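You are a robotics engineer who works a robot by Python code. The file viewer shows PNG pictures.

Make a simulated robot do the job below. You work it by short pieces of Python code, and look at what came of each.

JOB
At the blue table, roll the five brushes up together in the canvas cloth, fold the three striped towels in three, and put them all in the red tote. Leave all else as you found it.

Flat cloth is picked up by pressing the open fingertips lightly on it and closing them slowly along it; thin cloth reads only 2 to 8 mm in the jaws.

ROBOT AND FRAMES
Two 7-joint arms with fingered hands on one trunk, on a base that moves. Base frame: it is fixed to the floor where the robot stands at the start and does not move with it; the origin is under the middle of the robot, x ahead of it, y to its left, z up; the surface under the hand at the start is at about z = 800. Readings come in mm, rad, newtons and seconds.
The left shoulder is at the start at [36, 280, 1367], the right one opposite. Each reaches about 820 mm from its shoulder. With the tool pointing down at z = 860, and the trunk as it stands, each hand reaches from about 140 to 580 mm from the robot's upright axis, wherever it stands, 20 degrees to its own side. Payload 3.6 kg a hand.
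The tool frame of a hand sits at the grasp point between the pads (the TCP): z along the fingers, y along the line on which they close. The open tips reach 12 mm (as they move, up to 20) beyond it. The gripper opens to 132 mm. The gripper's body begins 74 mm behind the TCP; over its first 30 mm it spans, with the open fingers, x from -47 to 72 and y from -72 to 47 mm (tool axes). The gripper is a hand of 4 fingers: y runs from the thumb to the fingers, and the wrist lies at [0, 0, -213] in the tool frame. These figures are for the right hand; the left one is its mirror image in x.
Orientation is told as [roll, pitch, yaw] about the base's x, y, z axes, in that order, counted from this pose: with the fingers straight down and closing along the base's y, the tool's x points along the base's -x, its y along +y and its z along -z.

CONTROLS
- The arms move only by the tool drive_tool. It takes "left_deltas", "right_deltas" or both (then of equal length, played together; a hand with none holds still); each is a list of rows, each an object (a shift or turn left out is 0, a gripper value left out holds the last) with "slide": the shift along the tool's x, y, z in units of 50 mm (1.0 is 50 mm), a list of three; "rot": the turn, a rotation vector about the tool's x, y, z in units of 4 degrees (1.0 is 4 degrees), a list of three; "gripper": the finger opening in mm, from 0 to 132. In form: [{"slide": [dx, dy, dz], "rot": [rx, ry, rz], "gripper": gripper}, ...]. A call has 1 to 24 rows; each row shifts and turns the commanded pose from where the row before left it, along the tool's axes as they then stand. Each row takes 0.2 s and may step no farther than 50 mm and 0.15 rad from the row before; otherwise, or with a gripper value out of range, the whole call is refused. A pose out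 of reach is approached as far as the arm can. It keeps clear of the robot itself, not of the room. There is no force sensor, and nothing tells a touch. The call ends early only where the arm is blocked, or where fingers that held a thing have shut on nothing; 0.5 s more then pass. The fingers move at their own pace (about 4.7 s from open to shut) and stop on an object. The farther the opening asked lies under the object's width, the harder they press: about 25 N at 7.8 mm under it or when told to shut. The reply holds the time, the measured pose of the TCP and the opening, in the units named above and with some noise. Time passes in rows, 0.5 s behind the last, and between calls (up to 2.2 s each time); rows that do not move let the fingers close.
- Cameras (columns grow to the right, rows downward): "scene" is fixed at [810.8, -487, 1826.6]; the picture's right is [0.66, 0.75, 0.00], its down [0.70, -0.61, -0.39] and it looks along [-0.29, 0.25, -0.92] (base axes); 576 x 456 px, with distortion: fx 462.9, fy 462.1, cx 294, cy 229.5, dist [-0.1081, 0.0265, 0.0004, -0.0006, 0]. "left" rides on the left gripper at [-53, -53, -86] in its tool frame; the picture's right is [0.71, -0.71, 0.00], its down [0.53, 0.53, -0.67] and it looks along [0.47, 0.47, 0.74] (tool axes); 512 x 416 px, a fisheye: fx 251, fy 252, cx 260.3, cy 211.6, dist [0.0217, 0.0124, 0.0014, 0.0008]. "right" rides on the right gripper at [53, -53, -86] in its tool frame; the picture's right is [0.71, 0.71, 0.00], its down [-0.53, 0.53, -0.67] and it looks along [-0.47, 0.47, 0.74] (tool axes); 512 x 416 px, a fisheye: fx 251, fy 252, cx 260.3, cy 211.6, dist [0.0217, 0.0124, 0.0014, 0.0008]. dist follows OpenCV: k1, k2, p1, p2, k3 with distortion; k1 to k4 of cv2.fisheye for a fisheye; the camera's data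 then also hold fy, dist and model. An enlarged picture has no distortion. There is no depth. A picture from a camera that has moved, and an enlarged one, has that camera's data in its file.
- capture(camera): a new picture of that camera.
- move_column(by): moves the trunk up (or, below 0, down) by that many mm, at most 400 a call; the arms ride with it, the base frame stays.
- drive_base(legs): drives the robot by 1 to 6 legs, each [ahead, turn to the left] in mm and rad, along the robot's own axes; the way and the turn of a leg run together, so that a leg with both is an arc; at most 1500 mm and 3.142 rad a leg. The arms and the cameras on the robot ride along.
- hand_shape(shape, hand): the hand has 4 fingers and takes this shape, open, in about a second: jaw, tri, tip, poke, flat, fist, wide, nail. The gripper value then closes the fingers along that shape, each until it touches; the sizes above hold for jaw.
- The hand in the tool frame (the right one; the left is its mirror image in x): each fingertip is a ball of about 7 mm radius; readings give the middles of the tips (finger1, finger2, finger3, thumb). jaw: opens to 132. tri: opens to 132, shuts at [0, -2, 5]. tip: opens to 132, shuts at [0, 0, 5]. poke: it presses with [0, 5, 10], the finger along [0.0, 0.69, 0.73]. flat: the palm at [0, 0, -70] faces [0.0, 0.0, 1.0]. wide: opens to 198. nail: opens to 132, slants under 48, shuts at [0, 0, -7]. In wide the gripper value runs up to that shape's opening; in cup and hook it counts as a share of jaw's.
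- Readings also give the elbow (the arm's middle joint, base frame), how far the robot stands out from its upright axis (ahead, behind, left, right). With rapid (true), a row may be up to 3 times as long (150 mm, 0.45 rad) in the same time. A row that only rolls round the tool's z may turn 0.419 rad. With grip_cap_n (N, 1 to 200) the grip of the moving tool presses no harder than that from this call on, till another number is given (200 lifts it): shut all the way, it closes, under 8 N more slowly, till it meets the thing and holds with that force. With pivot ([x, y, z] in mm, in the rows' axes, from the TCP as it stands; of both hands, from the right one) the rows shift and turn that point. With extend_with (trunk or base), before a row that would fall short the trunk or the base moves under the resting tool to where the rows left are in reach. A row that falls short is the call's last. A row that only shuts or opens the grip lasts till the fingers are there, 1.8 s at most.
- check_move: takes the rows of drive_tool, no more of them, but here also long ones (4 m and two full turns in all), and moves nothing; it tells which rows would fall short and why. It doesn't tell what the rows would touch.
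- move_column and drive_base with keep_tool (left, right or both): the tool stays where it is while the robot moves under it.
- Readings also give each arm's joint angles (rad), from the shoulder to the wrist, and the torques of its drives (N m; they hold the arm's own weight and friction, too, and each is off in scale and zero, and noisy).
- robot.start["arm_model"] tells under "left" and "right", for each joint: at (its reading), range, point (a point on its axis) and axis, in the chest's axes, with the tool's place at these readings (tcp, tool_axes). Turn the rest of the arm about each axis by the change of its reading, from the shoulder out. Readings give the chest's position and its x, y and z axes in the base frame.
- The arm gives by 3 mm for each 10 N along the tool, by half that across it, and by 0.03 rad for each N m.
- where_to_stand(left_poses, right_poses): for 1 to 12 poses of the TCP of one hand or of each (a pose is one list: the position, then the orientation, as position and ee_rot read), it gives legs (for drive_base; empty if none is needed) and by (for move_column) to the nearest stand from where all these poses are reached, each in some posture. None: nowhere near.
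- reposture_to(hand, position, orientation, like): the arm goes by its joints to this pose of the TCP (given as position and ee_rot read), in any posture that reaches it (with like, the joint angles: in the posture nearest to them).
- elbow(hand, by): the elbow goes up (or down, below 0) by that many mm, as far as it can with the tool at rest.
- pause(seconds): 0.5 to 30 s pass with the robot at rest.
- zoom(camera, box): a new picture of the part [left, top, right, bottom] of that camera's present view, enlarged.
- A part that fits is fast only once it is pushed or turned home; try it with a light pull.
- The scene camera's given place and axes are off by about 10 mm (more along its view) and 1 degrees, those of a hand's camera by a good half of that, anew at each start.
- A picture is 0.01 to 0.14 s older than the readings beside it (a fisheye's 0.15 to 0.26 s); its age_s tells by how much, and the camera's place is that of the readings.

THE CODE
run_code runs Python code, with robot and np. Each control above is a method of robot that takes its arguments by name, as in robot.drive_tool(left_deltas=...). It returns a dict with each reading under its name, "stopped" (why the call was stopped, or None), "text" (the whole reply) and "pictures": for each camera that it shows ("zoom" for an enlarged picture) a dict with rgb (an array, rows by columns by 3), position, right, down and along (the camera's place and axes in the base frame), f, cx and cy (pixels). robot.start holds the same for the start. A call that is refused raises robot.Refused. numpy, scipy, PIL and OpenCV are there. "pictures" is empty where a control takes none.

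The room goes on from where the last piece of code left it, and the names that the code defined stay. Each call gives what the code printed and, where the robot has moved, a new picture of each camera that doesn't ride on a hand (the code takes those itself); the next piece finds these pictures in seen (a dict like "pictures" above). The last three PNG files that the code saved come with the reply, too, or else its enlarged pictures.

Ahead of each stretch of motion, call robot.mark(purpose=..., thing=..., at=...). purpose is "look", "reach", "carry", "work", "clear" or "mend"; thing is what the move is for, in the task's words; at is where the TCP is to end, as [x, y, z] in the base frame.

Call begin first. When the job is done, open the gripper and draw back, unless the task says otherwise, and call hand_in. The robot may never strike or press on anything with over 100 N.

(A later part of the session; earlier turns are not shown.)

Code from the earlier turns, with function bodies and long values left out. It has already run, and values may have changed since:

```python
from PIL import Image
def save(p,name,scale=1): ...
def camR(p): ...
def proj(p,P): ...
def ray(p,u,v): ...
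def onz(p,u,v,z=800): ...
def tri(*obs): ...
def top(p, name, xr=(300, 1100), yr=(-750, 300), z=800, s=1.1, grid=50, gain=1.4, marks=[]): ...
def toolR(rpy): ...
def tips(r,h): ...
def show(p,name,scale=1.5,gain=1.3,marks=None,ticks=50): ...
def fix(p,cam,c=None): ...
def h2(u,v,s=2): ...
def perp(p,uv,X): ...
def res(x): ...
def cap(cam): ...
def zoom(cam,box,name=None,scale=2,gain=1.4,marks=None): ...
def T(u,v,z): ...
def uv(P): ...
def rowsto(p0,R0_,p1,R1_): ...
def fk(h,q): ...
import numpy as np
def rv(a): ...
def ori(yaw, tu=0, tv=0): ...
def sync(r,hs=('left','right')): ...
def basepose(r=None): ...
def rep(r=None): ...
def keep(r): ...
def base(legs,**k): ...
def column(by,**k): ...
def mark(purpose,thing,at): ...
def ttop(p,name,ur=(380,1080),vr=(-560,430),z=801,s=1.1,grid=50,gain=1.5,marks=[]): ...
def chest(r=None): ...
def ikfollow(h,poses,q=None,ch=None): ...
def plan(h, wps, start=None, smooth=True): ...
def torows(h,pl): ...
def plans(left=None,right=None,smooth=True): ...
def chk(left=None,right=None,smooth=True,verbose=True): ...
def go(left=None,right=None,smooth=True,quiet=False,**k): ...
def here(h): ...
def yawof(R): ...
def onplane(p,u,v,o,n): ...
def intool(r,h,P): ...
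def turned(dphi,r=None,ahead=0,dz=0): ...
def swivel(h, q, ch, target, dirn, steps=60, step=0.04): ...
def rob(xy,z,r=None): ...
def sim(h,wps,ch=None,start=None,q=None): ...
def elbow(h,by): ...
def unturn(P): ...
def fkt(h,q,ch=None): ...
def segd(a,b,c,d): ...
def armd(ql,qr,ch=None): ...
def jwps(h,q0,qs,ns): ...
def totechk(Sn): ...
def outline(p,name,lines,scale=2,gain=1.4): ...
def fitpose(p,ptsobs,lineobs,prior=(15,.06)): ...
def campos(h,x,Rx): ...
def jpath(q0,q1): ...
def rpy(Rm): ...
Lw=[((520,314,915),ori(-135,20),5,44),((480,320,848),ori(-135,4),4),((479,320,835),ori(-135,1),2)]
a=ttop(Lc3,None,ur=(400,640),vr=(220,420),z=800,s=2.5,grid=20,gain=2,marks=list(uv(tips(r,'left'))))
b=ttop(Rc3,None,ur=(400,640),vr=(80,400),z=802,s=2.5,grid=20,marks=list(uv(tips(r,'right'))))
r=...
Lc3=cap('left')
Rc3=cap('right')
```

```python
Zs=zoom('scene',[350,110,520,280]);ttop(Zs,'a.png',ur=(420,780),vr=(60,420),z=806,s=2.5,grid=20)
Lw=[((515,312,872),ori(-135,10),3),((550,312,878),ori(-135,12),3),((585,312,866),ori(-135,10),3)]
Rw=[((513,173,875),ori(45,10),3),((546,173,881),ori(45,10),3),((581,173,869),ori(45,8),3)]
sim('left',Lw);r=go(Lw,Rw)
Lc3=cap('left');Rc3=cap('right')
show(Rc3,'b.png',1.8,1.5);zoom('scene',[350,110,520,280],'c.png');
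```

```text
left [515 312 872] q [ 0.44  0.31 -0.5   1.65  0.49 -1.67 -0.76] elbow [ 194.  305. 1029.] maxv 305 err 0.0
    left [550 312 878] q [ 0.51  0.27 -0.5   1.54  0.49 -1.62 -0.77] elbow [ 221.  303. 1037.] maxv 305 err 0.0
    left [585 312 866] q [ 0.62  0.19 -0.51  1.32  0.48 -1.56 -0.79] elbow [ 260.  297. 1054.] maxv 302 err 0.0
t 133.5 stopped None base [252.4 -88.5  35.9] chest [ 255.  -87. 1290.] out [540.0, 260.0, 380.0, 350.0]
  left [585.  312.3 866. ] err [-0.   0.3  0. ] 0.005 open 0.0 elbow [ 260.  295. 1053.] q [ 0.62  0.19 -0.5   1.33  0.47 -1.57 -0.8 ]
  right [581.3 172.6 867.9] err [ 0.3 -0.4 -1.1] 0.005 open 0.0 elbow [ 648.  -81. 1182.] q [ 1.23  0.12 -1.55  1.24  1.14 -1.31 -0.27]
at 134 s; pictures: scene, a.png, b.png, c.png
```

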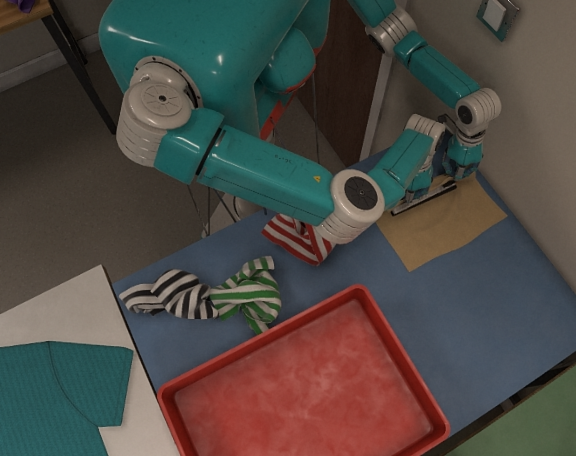

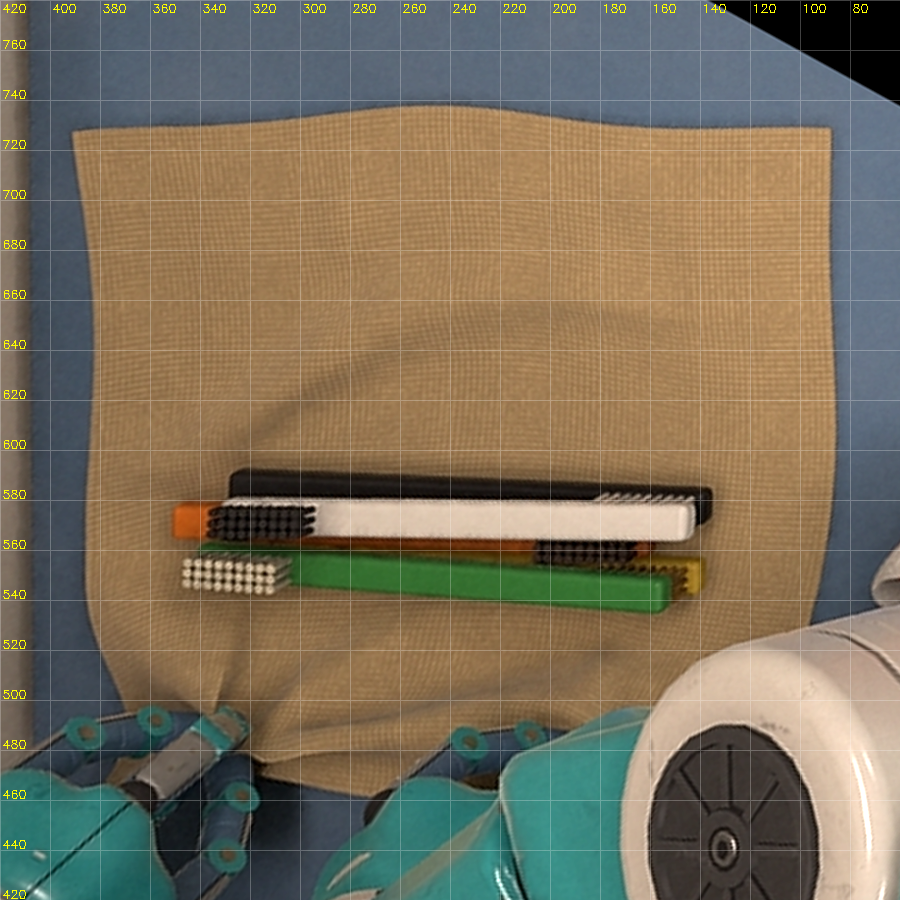

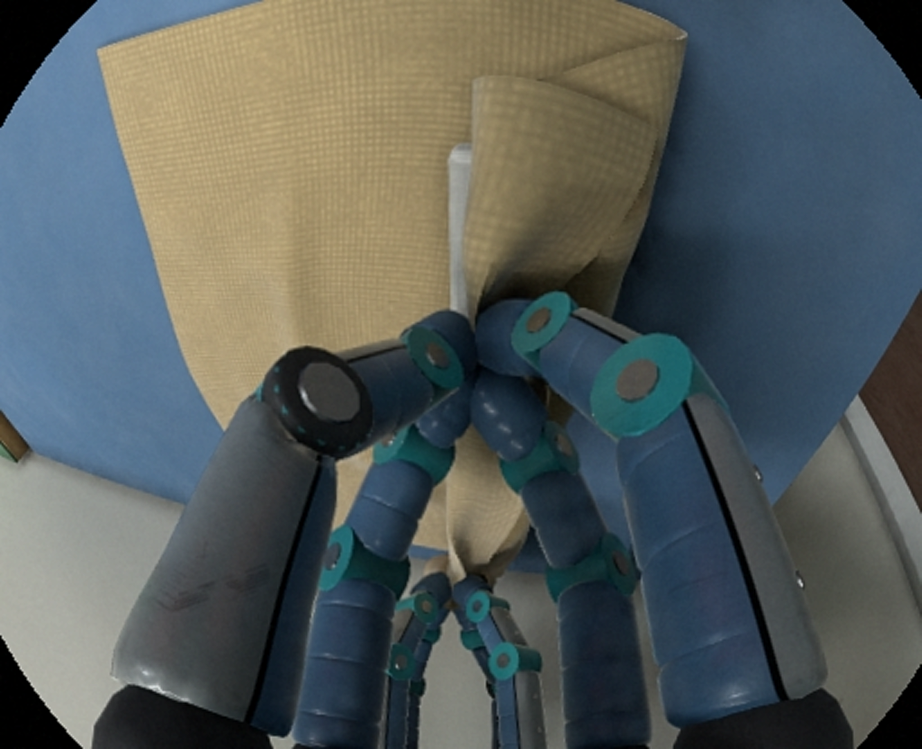

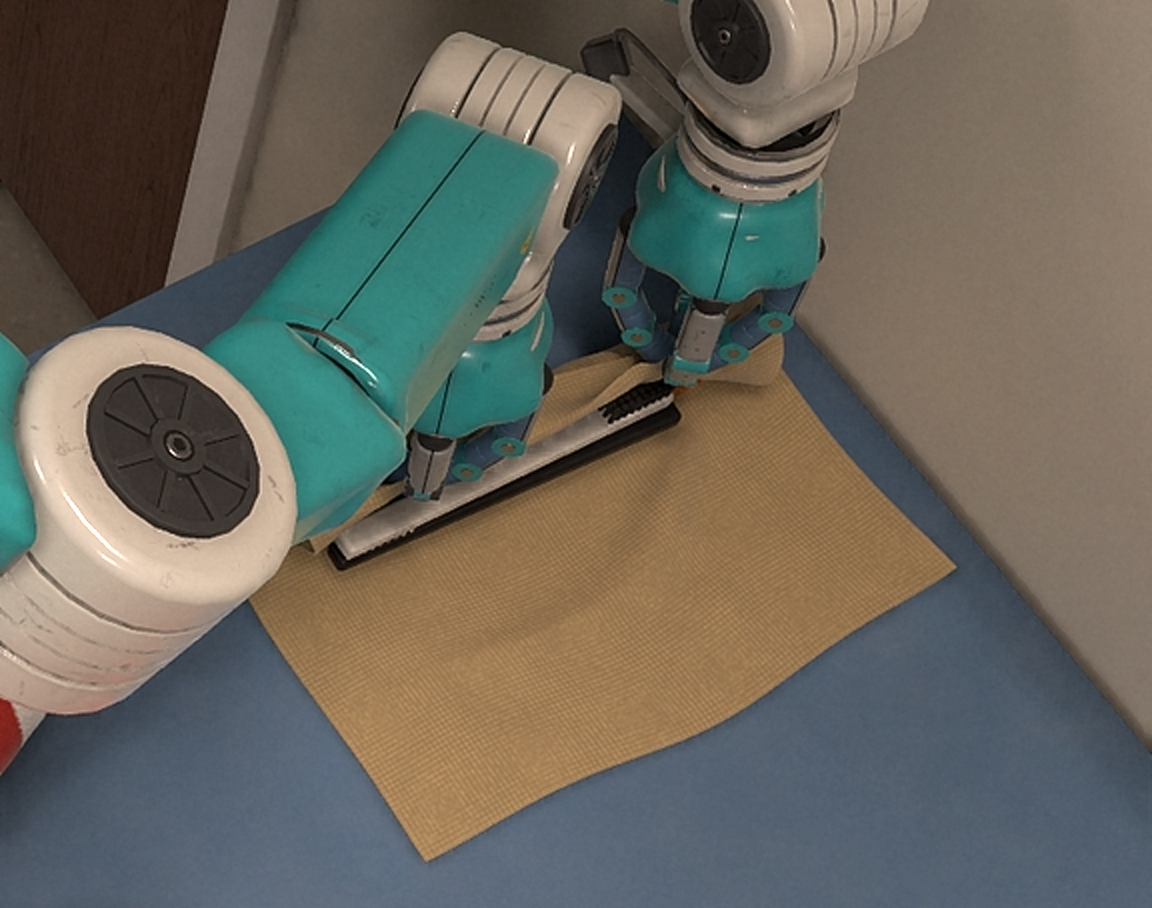

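```python
Lw=[((604,312,848),ori(-135,4),3),((612,312,828),ori(-135,0),3)]
Rw=[((599,173,851),ori(45,0),3),((606,173,831),ori(45,-5),3)]
sim('left',Lw);r=go(Lw,Rw)
Lc3=cap('left');Rc3=cap('right')
show(Lc3,'a.png',1.8,1.9);show(Rc3,'b.png',1.8,1.5);zoom('scene',[370,140,510,280],'c.png');
```

```text
left [604 312 848] q [ 0.74  0.11 -0.52  1.04  0.48 -1.53 -0.83] elbow [ 302.  285. 1077.] maxv 292 err 0.0
    left [612 312 828] q [ 0.84  0.05 -0.52  0.77  0.49 -1.46 -0.88] elbow [ 331.  272. 1098.] maxv 281 err 0.0
t 138.4 stopped None base [252.4 -88.5  35.9] chest [ 253.  -88. 1290.] out [570.0, 260.0, 350.0, 350.0]
  left [611.7 311.2 832.6] err [-0.3 -0.8  4.6] 0.001 open 0.2 elbow [ 330.  273. 1098.] q [ 0.84  0.05 -0.52  0.79  0.49 -1.48 -0.87]
  right [606.3 175.8 845.1] err [ 0.3  2.8 14.1] 0.007 open 0.2 elbow [ 648.  -94. 1162.] q [ 1.14  0.13 -1.44  1.    1.32 -1.22 -0.63]
at 140 s; pictures: scene, a.png, b.png, c.png
```

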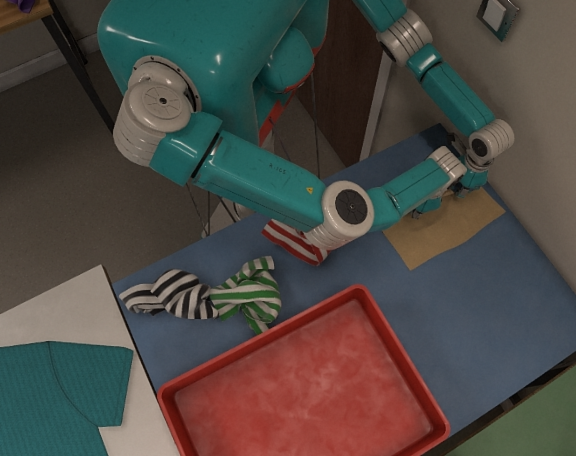

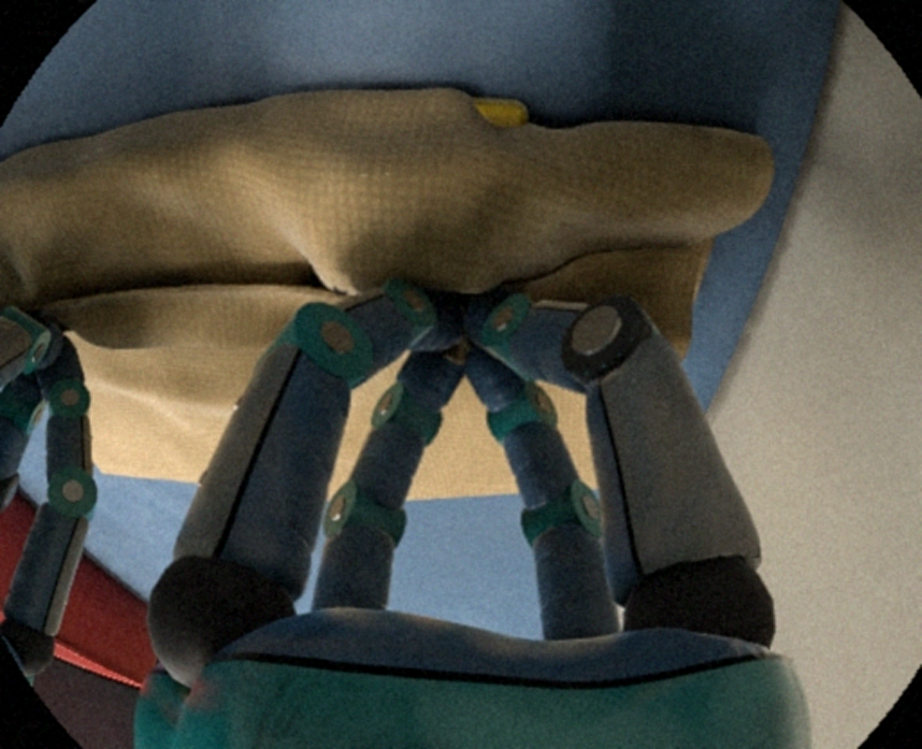

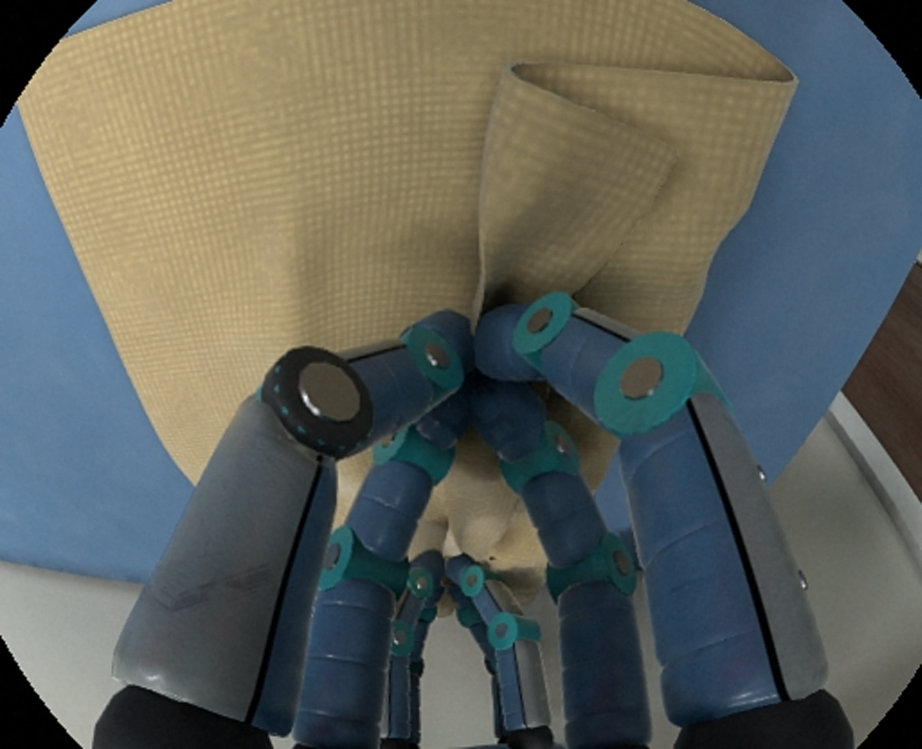

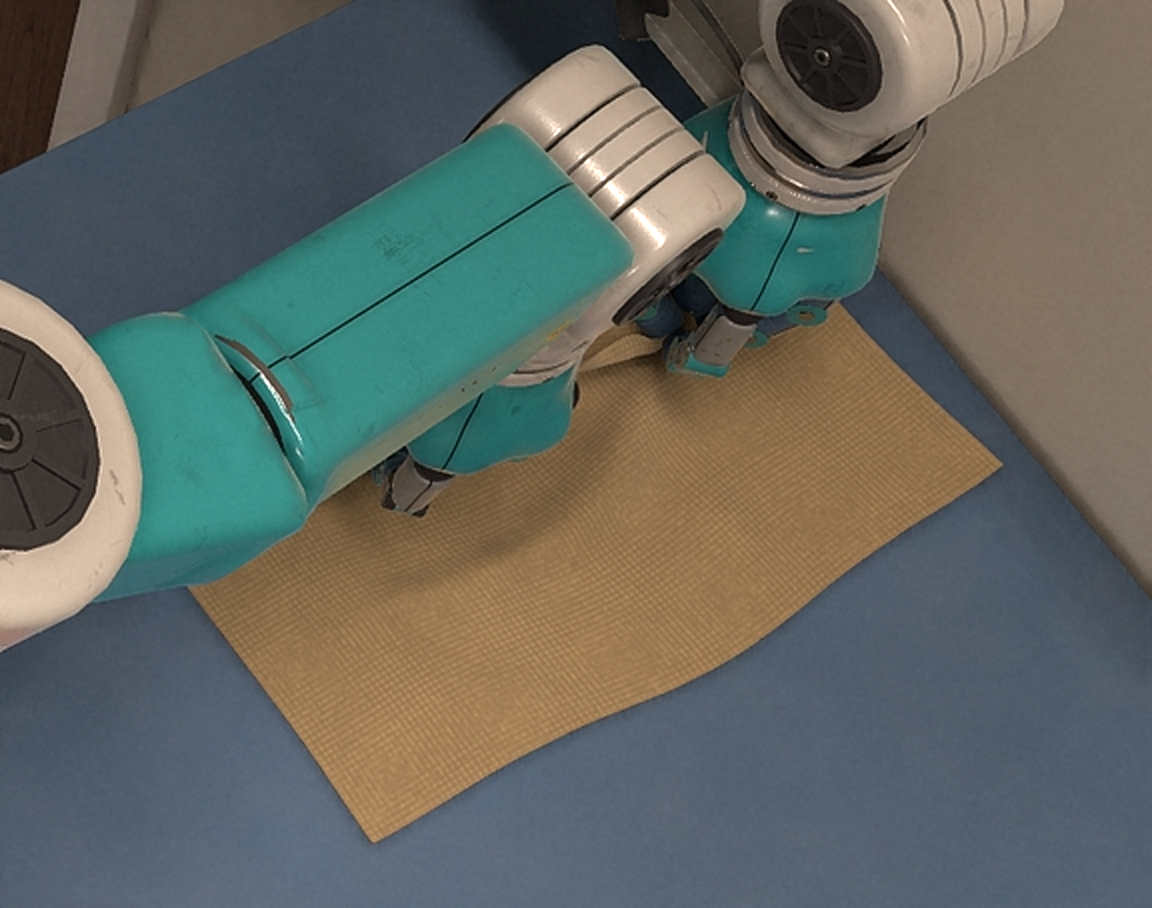

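```python
mark('mend','canvas: ease the pull',(603,245,845))
r=go([((604,312,841),None,2)],[((601,174,850),None,2)])
Lc3=cap('left');Rc3=cap('right')
show(Lc3,'a.png',1.8,1.9);show(Rc3,'b.png',1.8,1.5);zoom('left',[150,10,440,200],'c.png',2,2.2);
```

```text
t 140.7 stopped None base [252.4 -88.5  35.9] chest [ 255.  -87. 1290.] out [570.0, 260.0, 350.0, 350.0]
  left [604.2 312.1 842.1] err [0.2 0.1 1.1] 0.002 open 0.0 elbow [ 317.  281. 1089.] q [ 0.8   0.08 -0.52  0.92  0.48 -1.55 -0.85]
  right [601.3 173.4 848.6] err [ 0.3 -0.6 -1.4] 0.001 open 0.0 elbow [ 652.  -96. 1163.] q [ 1.15  0.15 -1.44  1.05  1.31 -1.23 -0.59]
at 141 s; pictures: scene, a.png, b.png, c.png
```

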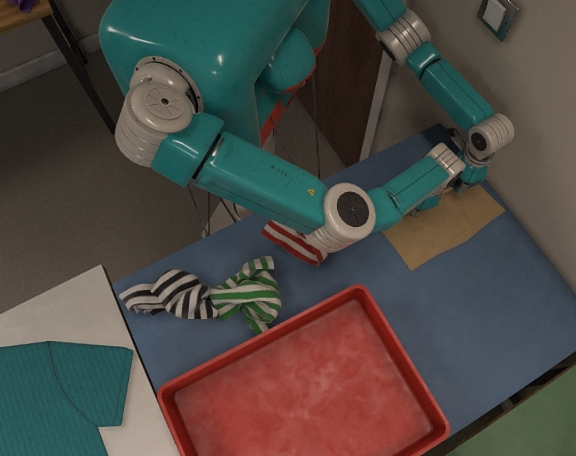

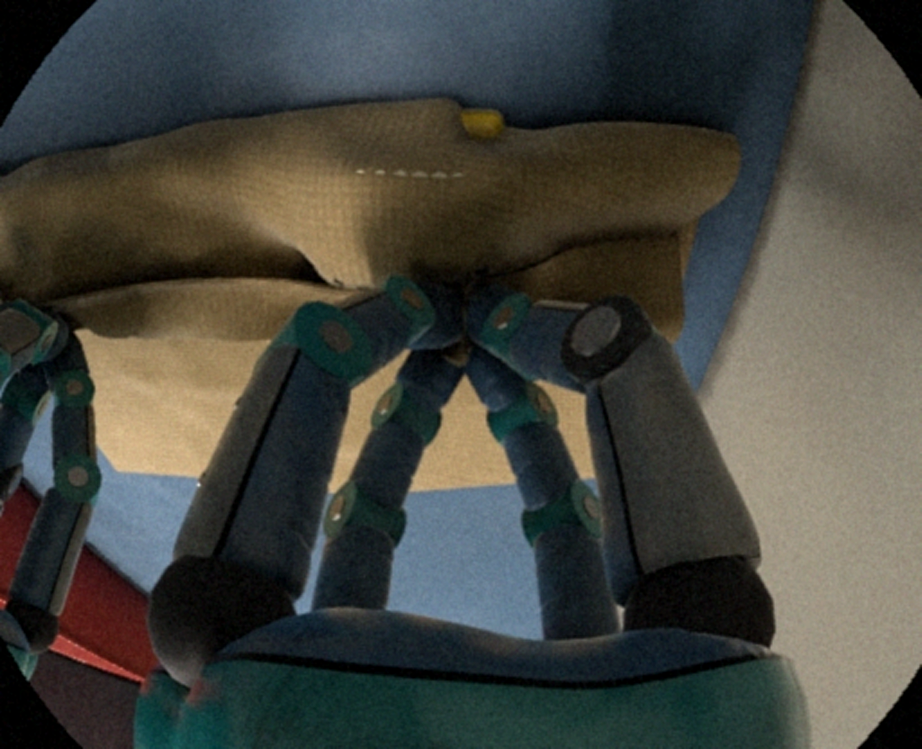

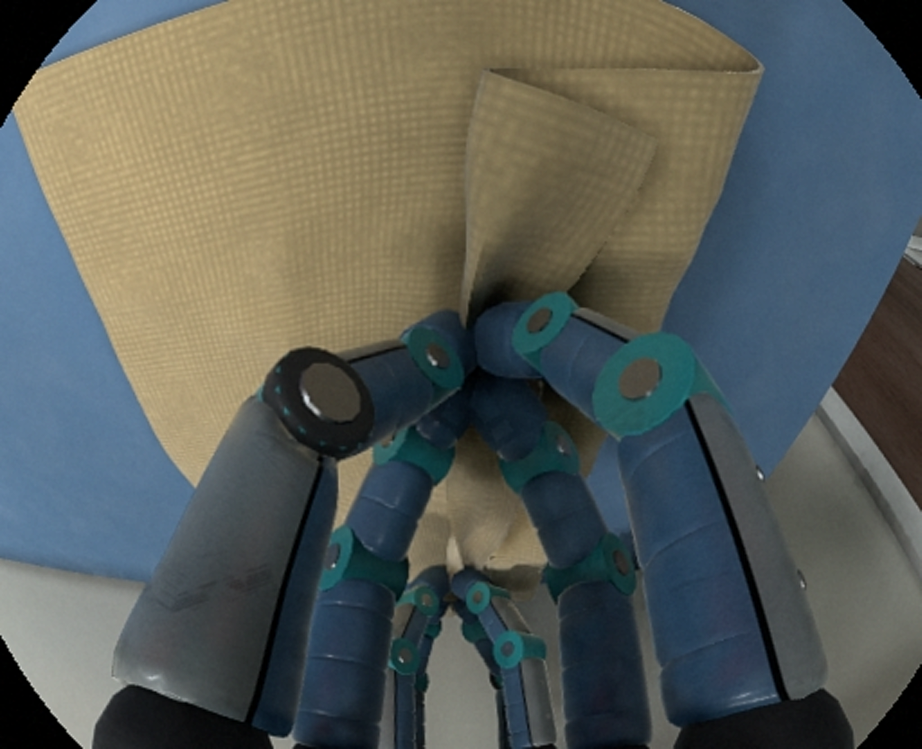

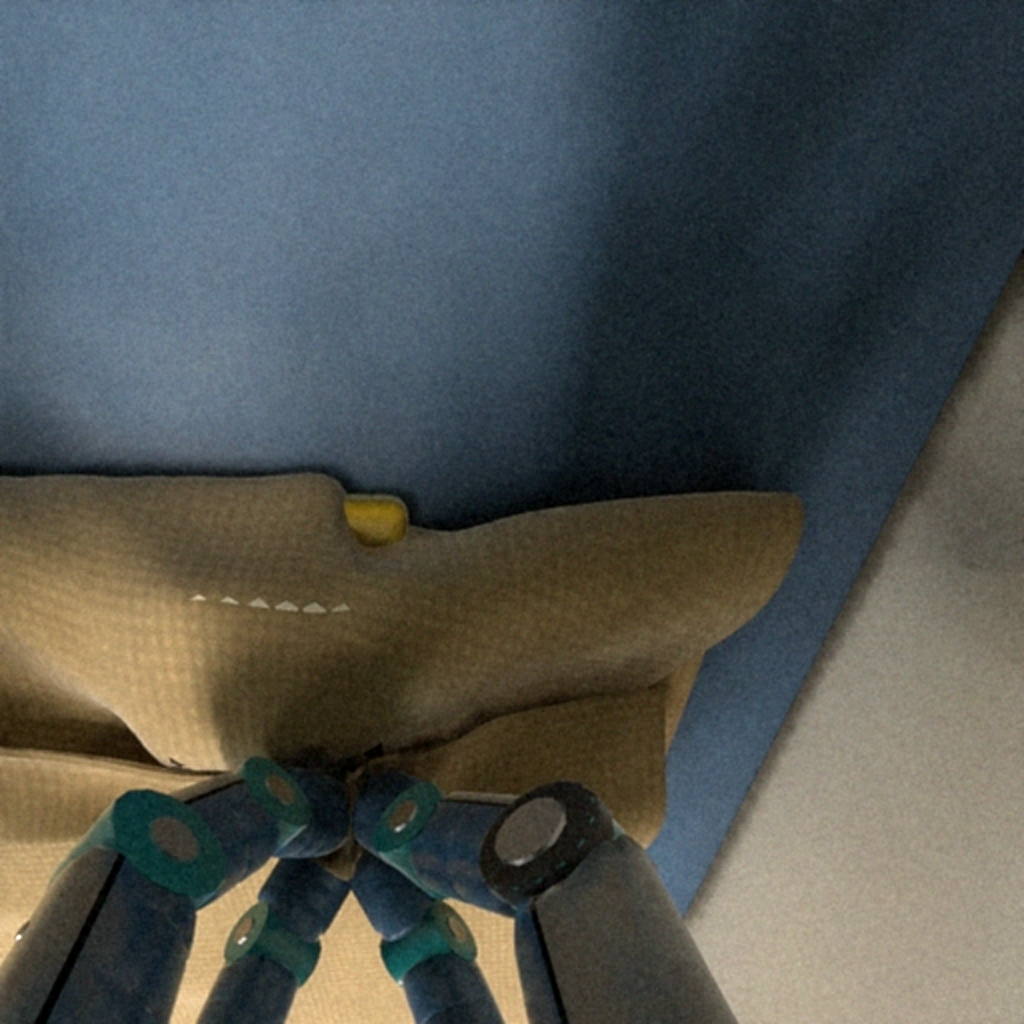

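```python
mark('work','canvas: tuck the edge behind the brushes',(640,245,820))
Lw=[((612,312,840),None,2,30),((624,312,832),None,2),((632,312,818),ori(-135,3),2),((644,312,815.5),ori(-135,6),2)]
Rw=[((609,173,847),ori(45,0),2,30),((622,173,840),None,2),((631,173,822),ori(45,3),2),((643,173,818.5),ori(45,6),2)]
sim('left',Lw);r=go(Lw,Rw)
Lc3=cap('left');Rc3=cap('right')
show(Lc3,'a.png',1.8,1.9);show(Rc3,'b.png',1.8,1.5);zoom('scene',[370,140,510,280],'c.png');
```

```text
left [612 312 840] q [ 0.84  0.06 -0.52  0.83  0.49 -1.51 -0.86] elbow [ 328.  276. 1097.] maxv 278 err 0.0
    left [624 312 832] q [ 0.9   0.02 -0.51  0.67  0.5  -1.42 -0.9 ] elbow [ 346.  267. 1112.] maxv 272 err 0.0
    left [632 312 818] q [ 0.9   0.   -0.51  0.61  0.49 -1.32 -0.91] elbow [ 347.  263. 1112.] maxv 265 err 0.0
    left [644. 312. 816.] q [ 0.91 -0.01 -0.5   0.57  0.5  -1.25 -0.93] elbow [ 351.  261. 1114.] maxv 262 err 0.0
t 142.8 stopped None base [252.4 -88.5  35.9] chest [ 254.  -86. 1290.] out [600.0, 260.0, 350.0, 350.0]
  left [643.5 312.5 816.2] err [-0.5  0.5  0.7] 0.004 open 30.1 elbow [ 348.  262. 1111.] q [ 0.9   0.   -0.51  0.61  0.49 -1.27 -0.92]
  right [643.  172.8 818.2] err [-0.  -0.2 -0.3] 0.006 open 29.5 elbow [ 639.  -89. 1156.] q [ 1.14  0.1  -1.52  0.93  1.17 -1.18 -0.57]
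at 143 s; pictures: scene, a.png, b.png, c.png
```

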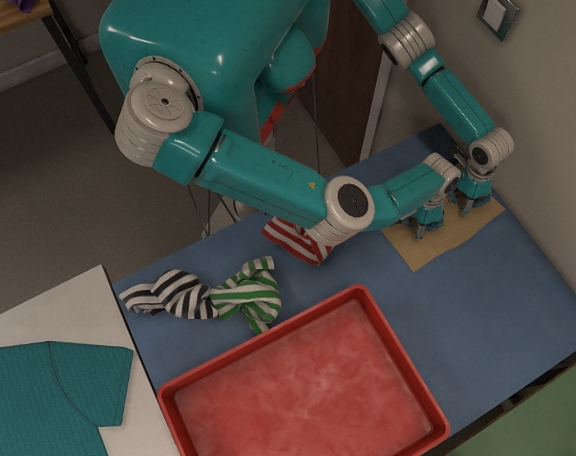

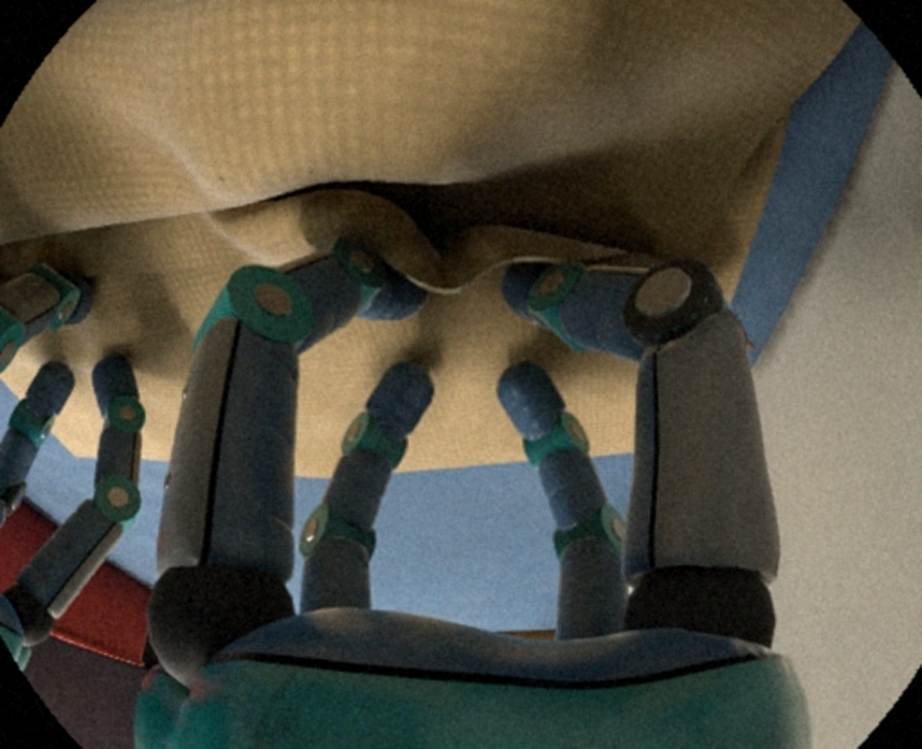

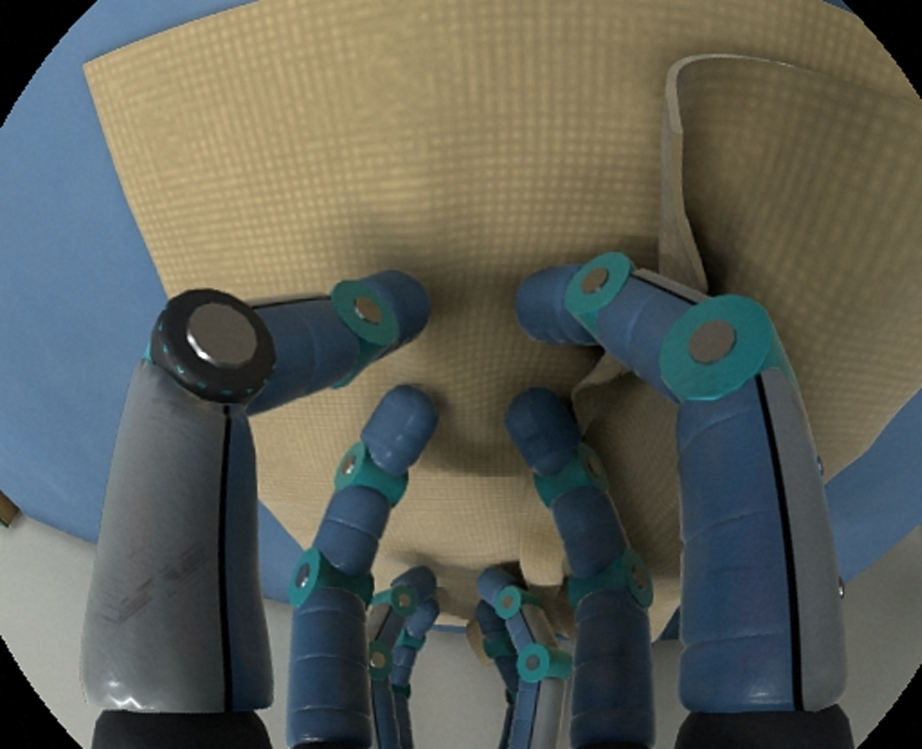

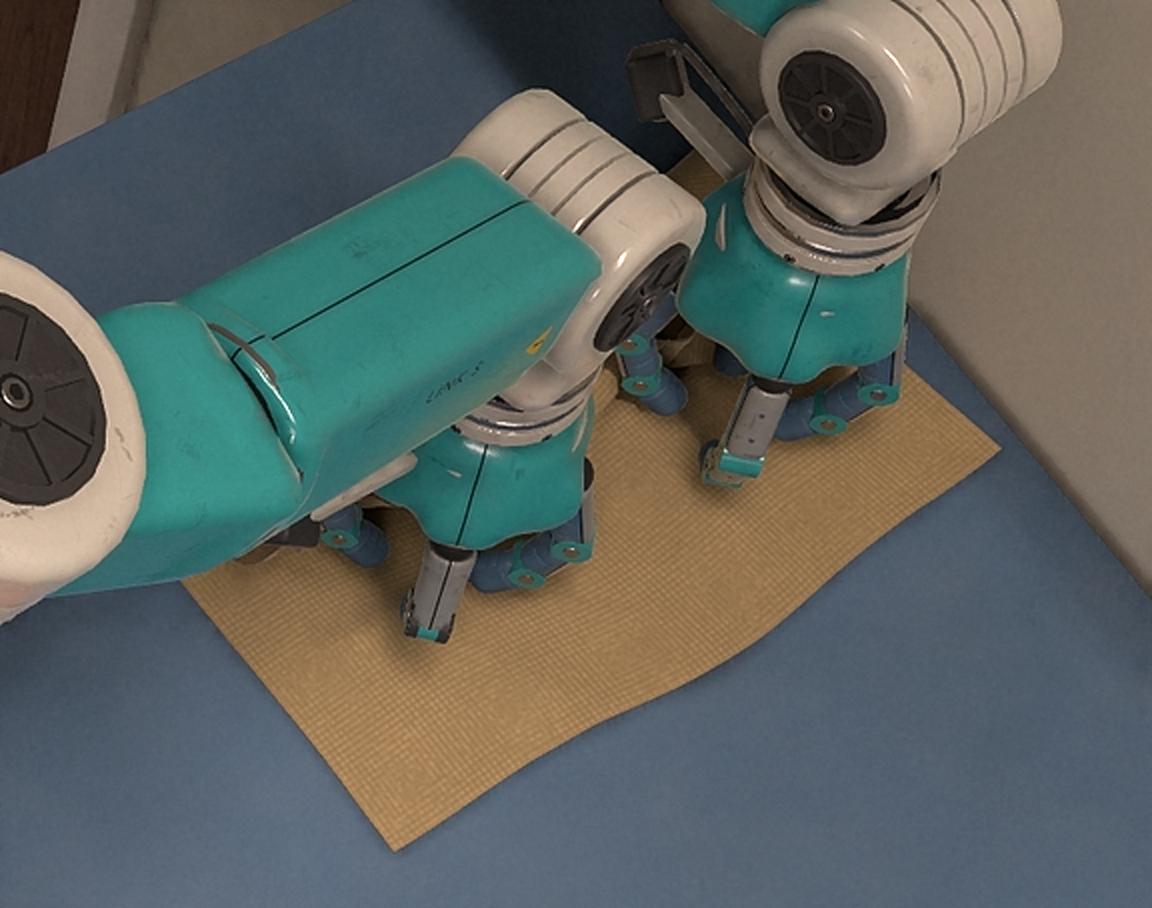

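```python
Zs=zoom('scene',[370,140,510,280]);print([uv(onz(Zs,*h2(*a),802)) for a in [(398,850),(600,722),(760,640),(900,522),(1001,449)]])
a=ttop(Lc3,None,ur=(520,780),vr=(220,420),z=825,s=2.5,grid=20,gain=2,marks=list(uv(tips(r,'left'))));b=ttop(Rc3,None,ur=(520,780),vr=(80,300),z=806,s=2.5,grid=20,marks=list(uv(tips(r,'right'))))
Image.fromarray(np.hstack([a,b])).save('c.png')
Lw=[((660,312,819),ori(-135,8),6,104),((660,312,813),ori(-135,0),2)]
sim('left',[((655,312,819),ori(-135,6),6),((640,312,814),ori(-135,2),2),((565,312,812),ori(-135,0),6),((630,312,830),ori(-135,2),6),((630,312,812),ori(-135,2),2)])
```

```text
[array([733.241, 100.439, 802.   ]), array([728.192, 196.123, 802.   ]), array([730.502, 269.464, 802.   ]), array([717.004, 347.316, 802.   ]), array([711.149, 401.757, 802.   ])]
    left [655 312 819] q [ 1.   -0.05 -0.48  0.4   0.52 -1.18 -0.97] elbow [ 370.  251. 1137.] maxv 257 err 0.1
    left [640 312 814] q [ 1.03 -0.06 -0.48  0.33  0.52 -1.21 -0.98] elbow [ 375.  248. 1142.] maxv 248 err 0.0
    left [565 312 812] q [ 0.66  0.13 -0.55  1.06  0.46 -1.54 -0.84] elbow [ 279.  283. 1059.] maxv 283 err 0.0
    left [630 312 830] q [ 0.9   0.02 -0.51  0.67  0.49 -1.39 -0.9 ] elbow [ 345.  267. 1111.] maxv 283 err 0.1
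    left [630 312 812] q [ 0.93 -0.02 -0.5   0.54  0.5  -1.3  -0.93] elbow [ 353.  259. 1117.] maxv 264 err 0.0
at 143 s; pictures: c.png
```

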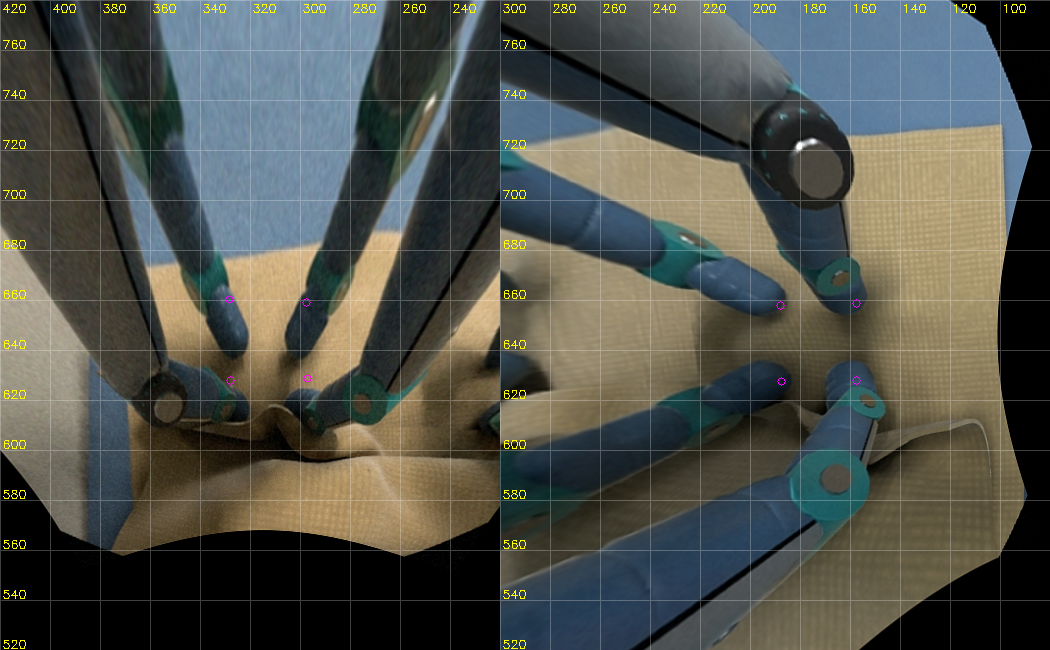

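```python
mark('work','canvas: draw the packet nearer',(580,245,814))
Lw=[((646,312,818),ori(-135,4),5,64),((642,312,814),ori(-135,3),2),((580,312,812.5),ori(-135,0),7)]
Rw=[((648,175,820),ori(45,3),5,64),((644,175,816),ori(45,1),2),((576,175,815),ori(45,0),7)]
r=go(Lw,Rw)
Lc3=cap('left');Rc3=cap('right')
show(Lc3,'a.png',1.8,1.9);show(Rc3,'b.png',1.8,1.5);Zs=zoom('scene',[350,110,510,270],'c.png');
```

```text
t 146.1 stopped None base [252.4 -88.5  35.9] chest [ 254.  -87. 1290.] out [560.0, 260.0, 350.0, 350.0]
  left [579.4 312.7 814.1] err [-0.6  0.7  1.6] 0.006 open 63.2 elbow [ 295.  281. 1069.] q [ 0.71  0.11 -0.54  0.98  0.46 -1.52 -0.85]
  right [576.7 175.  816. ] err [0.7 0.  1. ] 0.004 open 64.3 elbow [ 629.  -85. 1149.] q [ 1.12  0.06 -1.52  1.02  1.21 -1.18 -0.48]
at 146 s; pictures: scene, a.png, b.png, c.png
```

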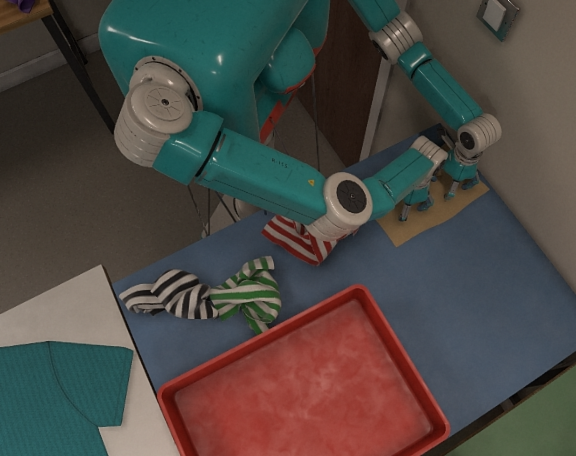

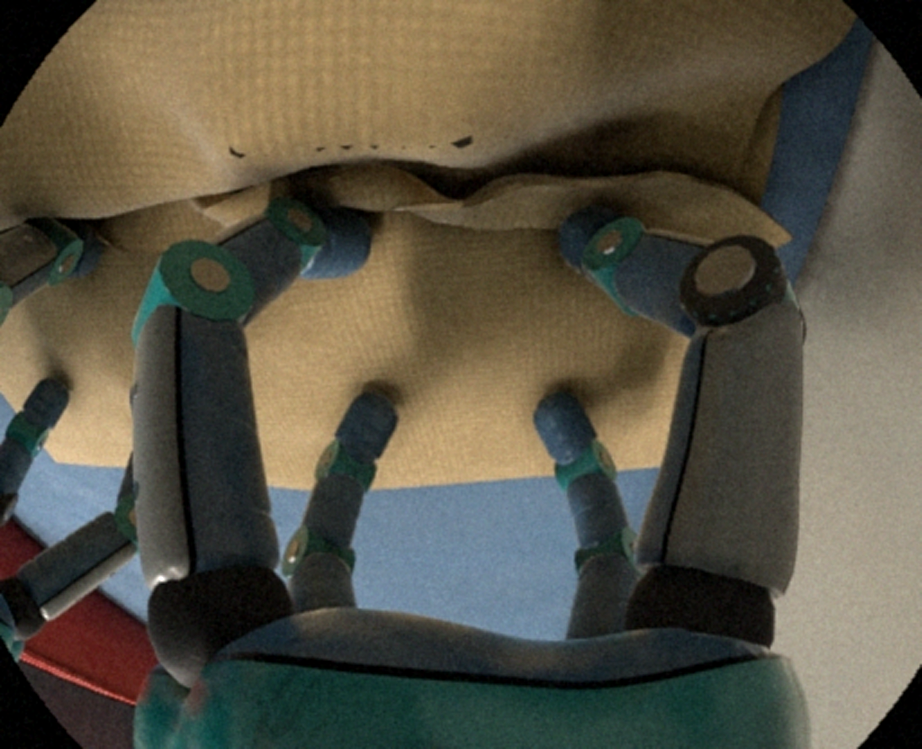

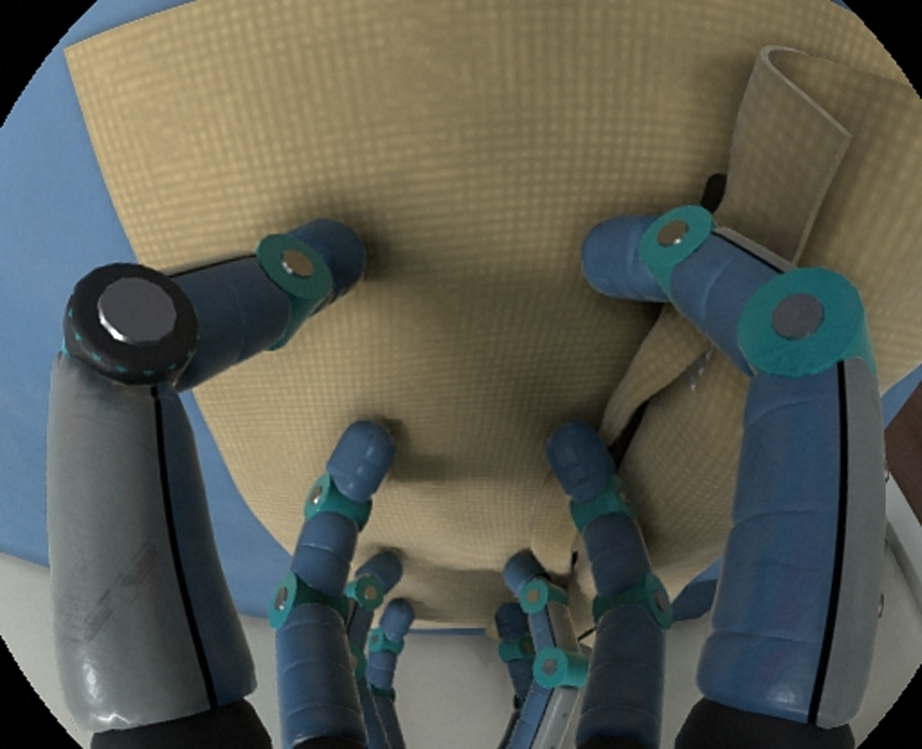

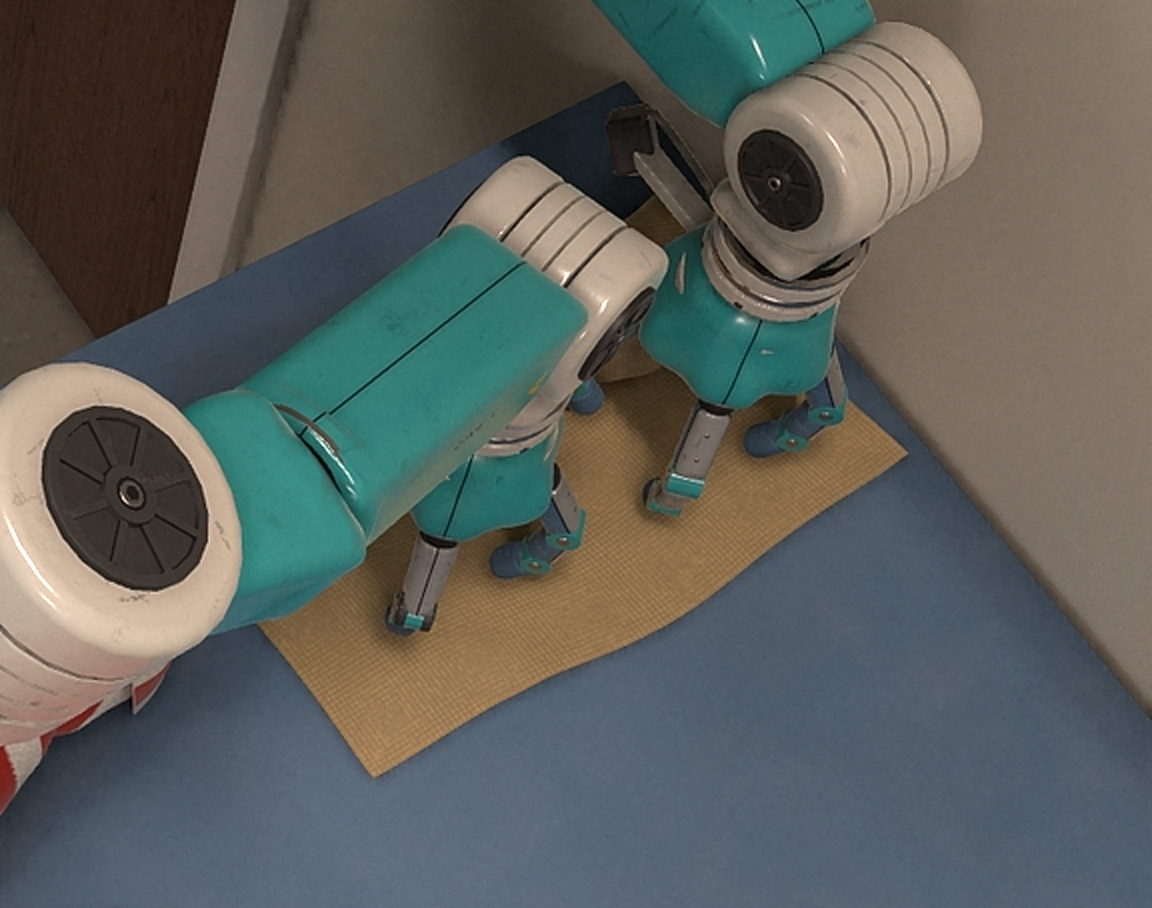

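```python
print([uv(onz(Zs,*h2(*a),802)) for a in [(375,777),(490,707),(560,670),(680,617),(800,528),(908,454)]])
mark('reach','far edge of the canvas',(635,245,814))
Lw=[((590,314,824),None,2,42),((628,318,826),ori(-135,3),3)]
Rw=[((590,176,827),None,2,42),((638,177,828),ori(45,0),3)]
r=go(Lw,Rw)
Lc3=cap('left');Rc3=cap('right')
a=ttop(Lc3,None,ur=(480,720),vr=(220,420),z=798.5,s=2.5,grid=20,gain=2,marks=list(uv(tips(r,'left'))));b=ttop(Rc3,None,ur=(480,720),vr=(80,300),z=802,s=2.5,grid=20,marks=list(uv(tips(r,'right'))))
Image.fromarray(np.hstack([a,b])).save('c.png');show(Rc3,'b.png',1.8,1.5);show(Lc3,'a.png',1.8,1.9)
```

```text
[array([660.695,  98.326, 802.   ]), array([657.621, 160.969, 802.   ]), array([657.936, 198.227, 802.   ]), array([662.644, 260.092, 802.   ]), array([652.919, 334.105, 802.   ]), array([646.43 , 400.639, 802.   ])]
t 147.6 stopped None base [252.4 -88.5  35.9] chest [ 254.  -86. 1290.] out [600.0, 260.0, 350.0, 350.0]
  left [627.7 318.  826.8] err [-0.3 -0.   0.8] 0.003 open 41.8 elbow [ 337.  272. 1104.] q [ 0.87  0.04 -0.51  0.72  0.49 -1.39 -0.9 ]
  right [637.7 176.  826.8] err [-0.3 -1.  -1.2] 0.001 open 41.0 elbow [ 641.  -89. 1158.] q [ 1.14  0.1  -1.47  0.9   1.26 -1.19 -0.66]
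at 148 s; pictures: scene, c.png, b.png, a.png
```

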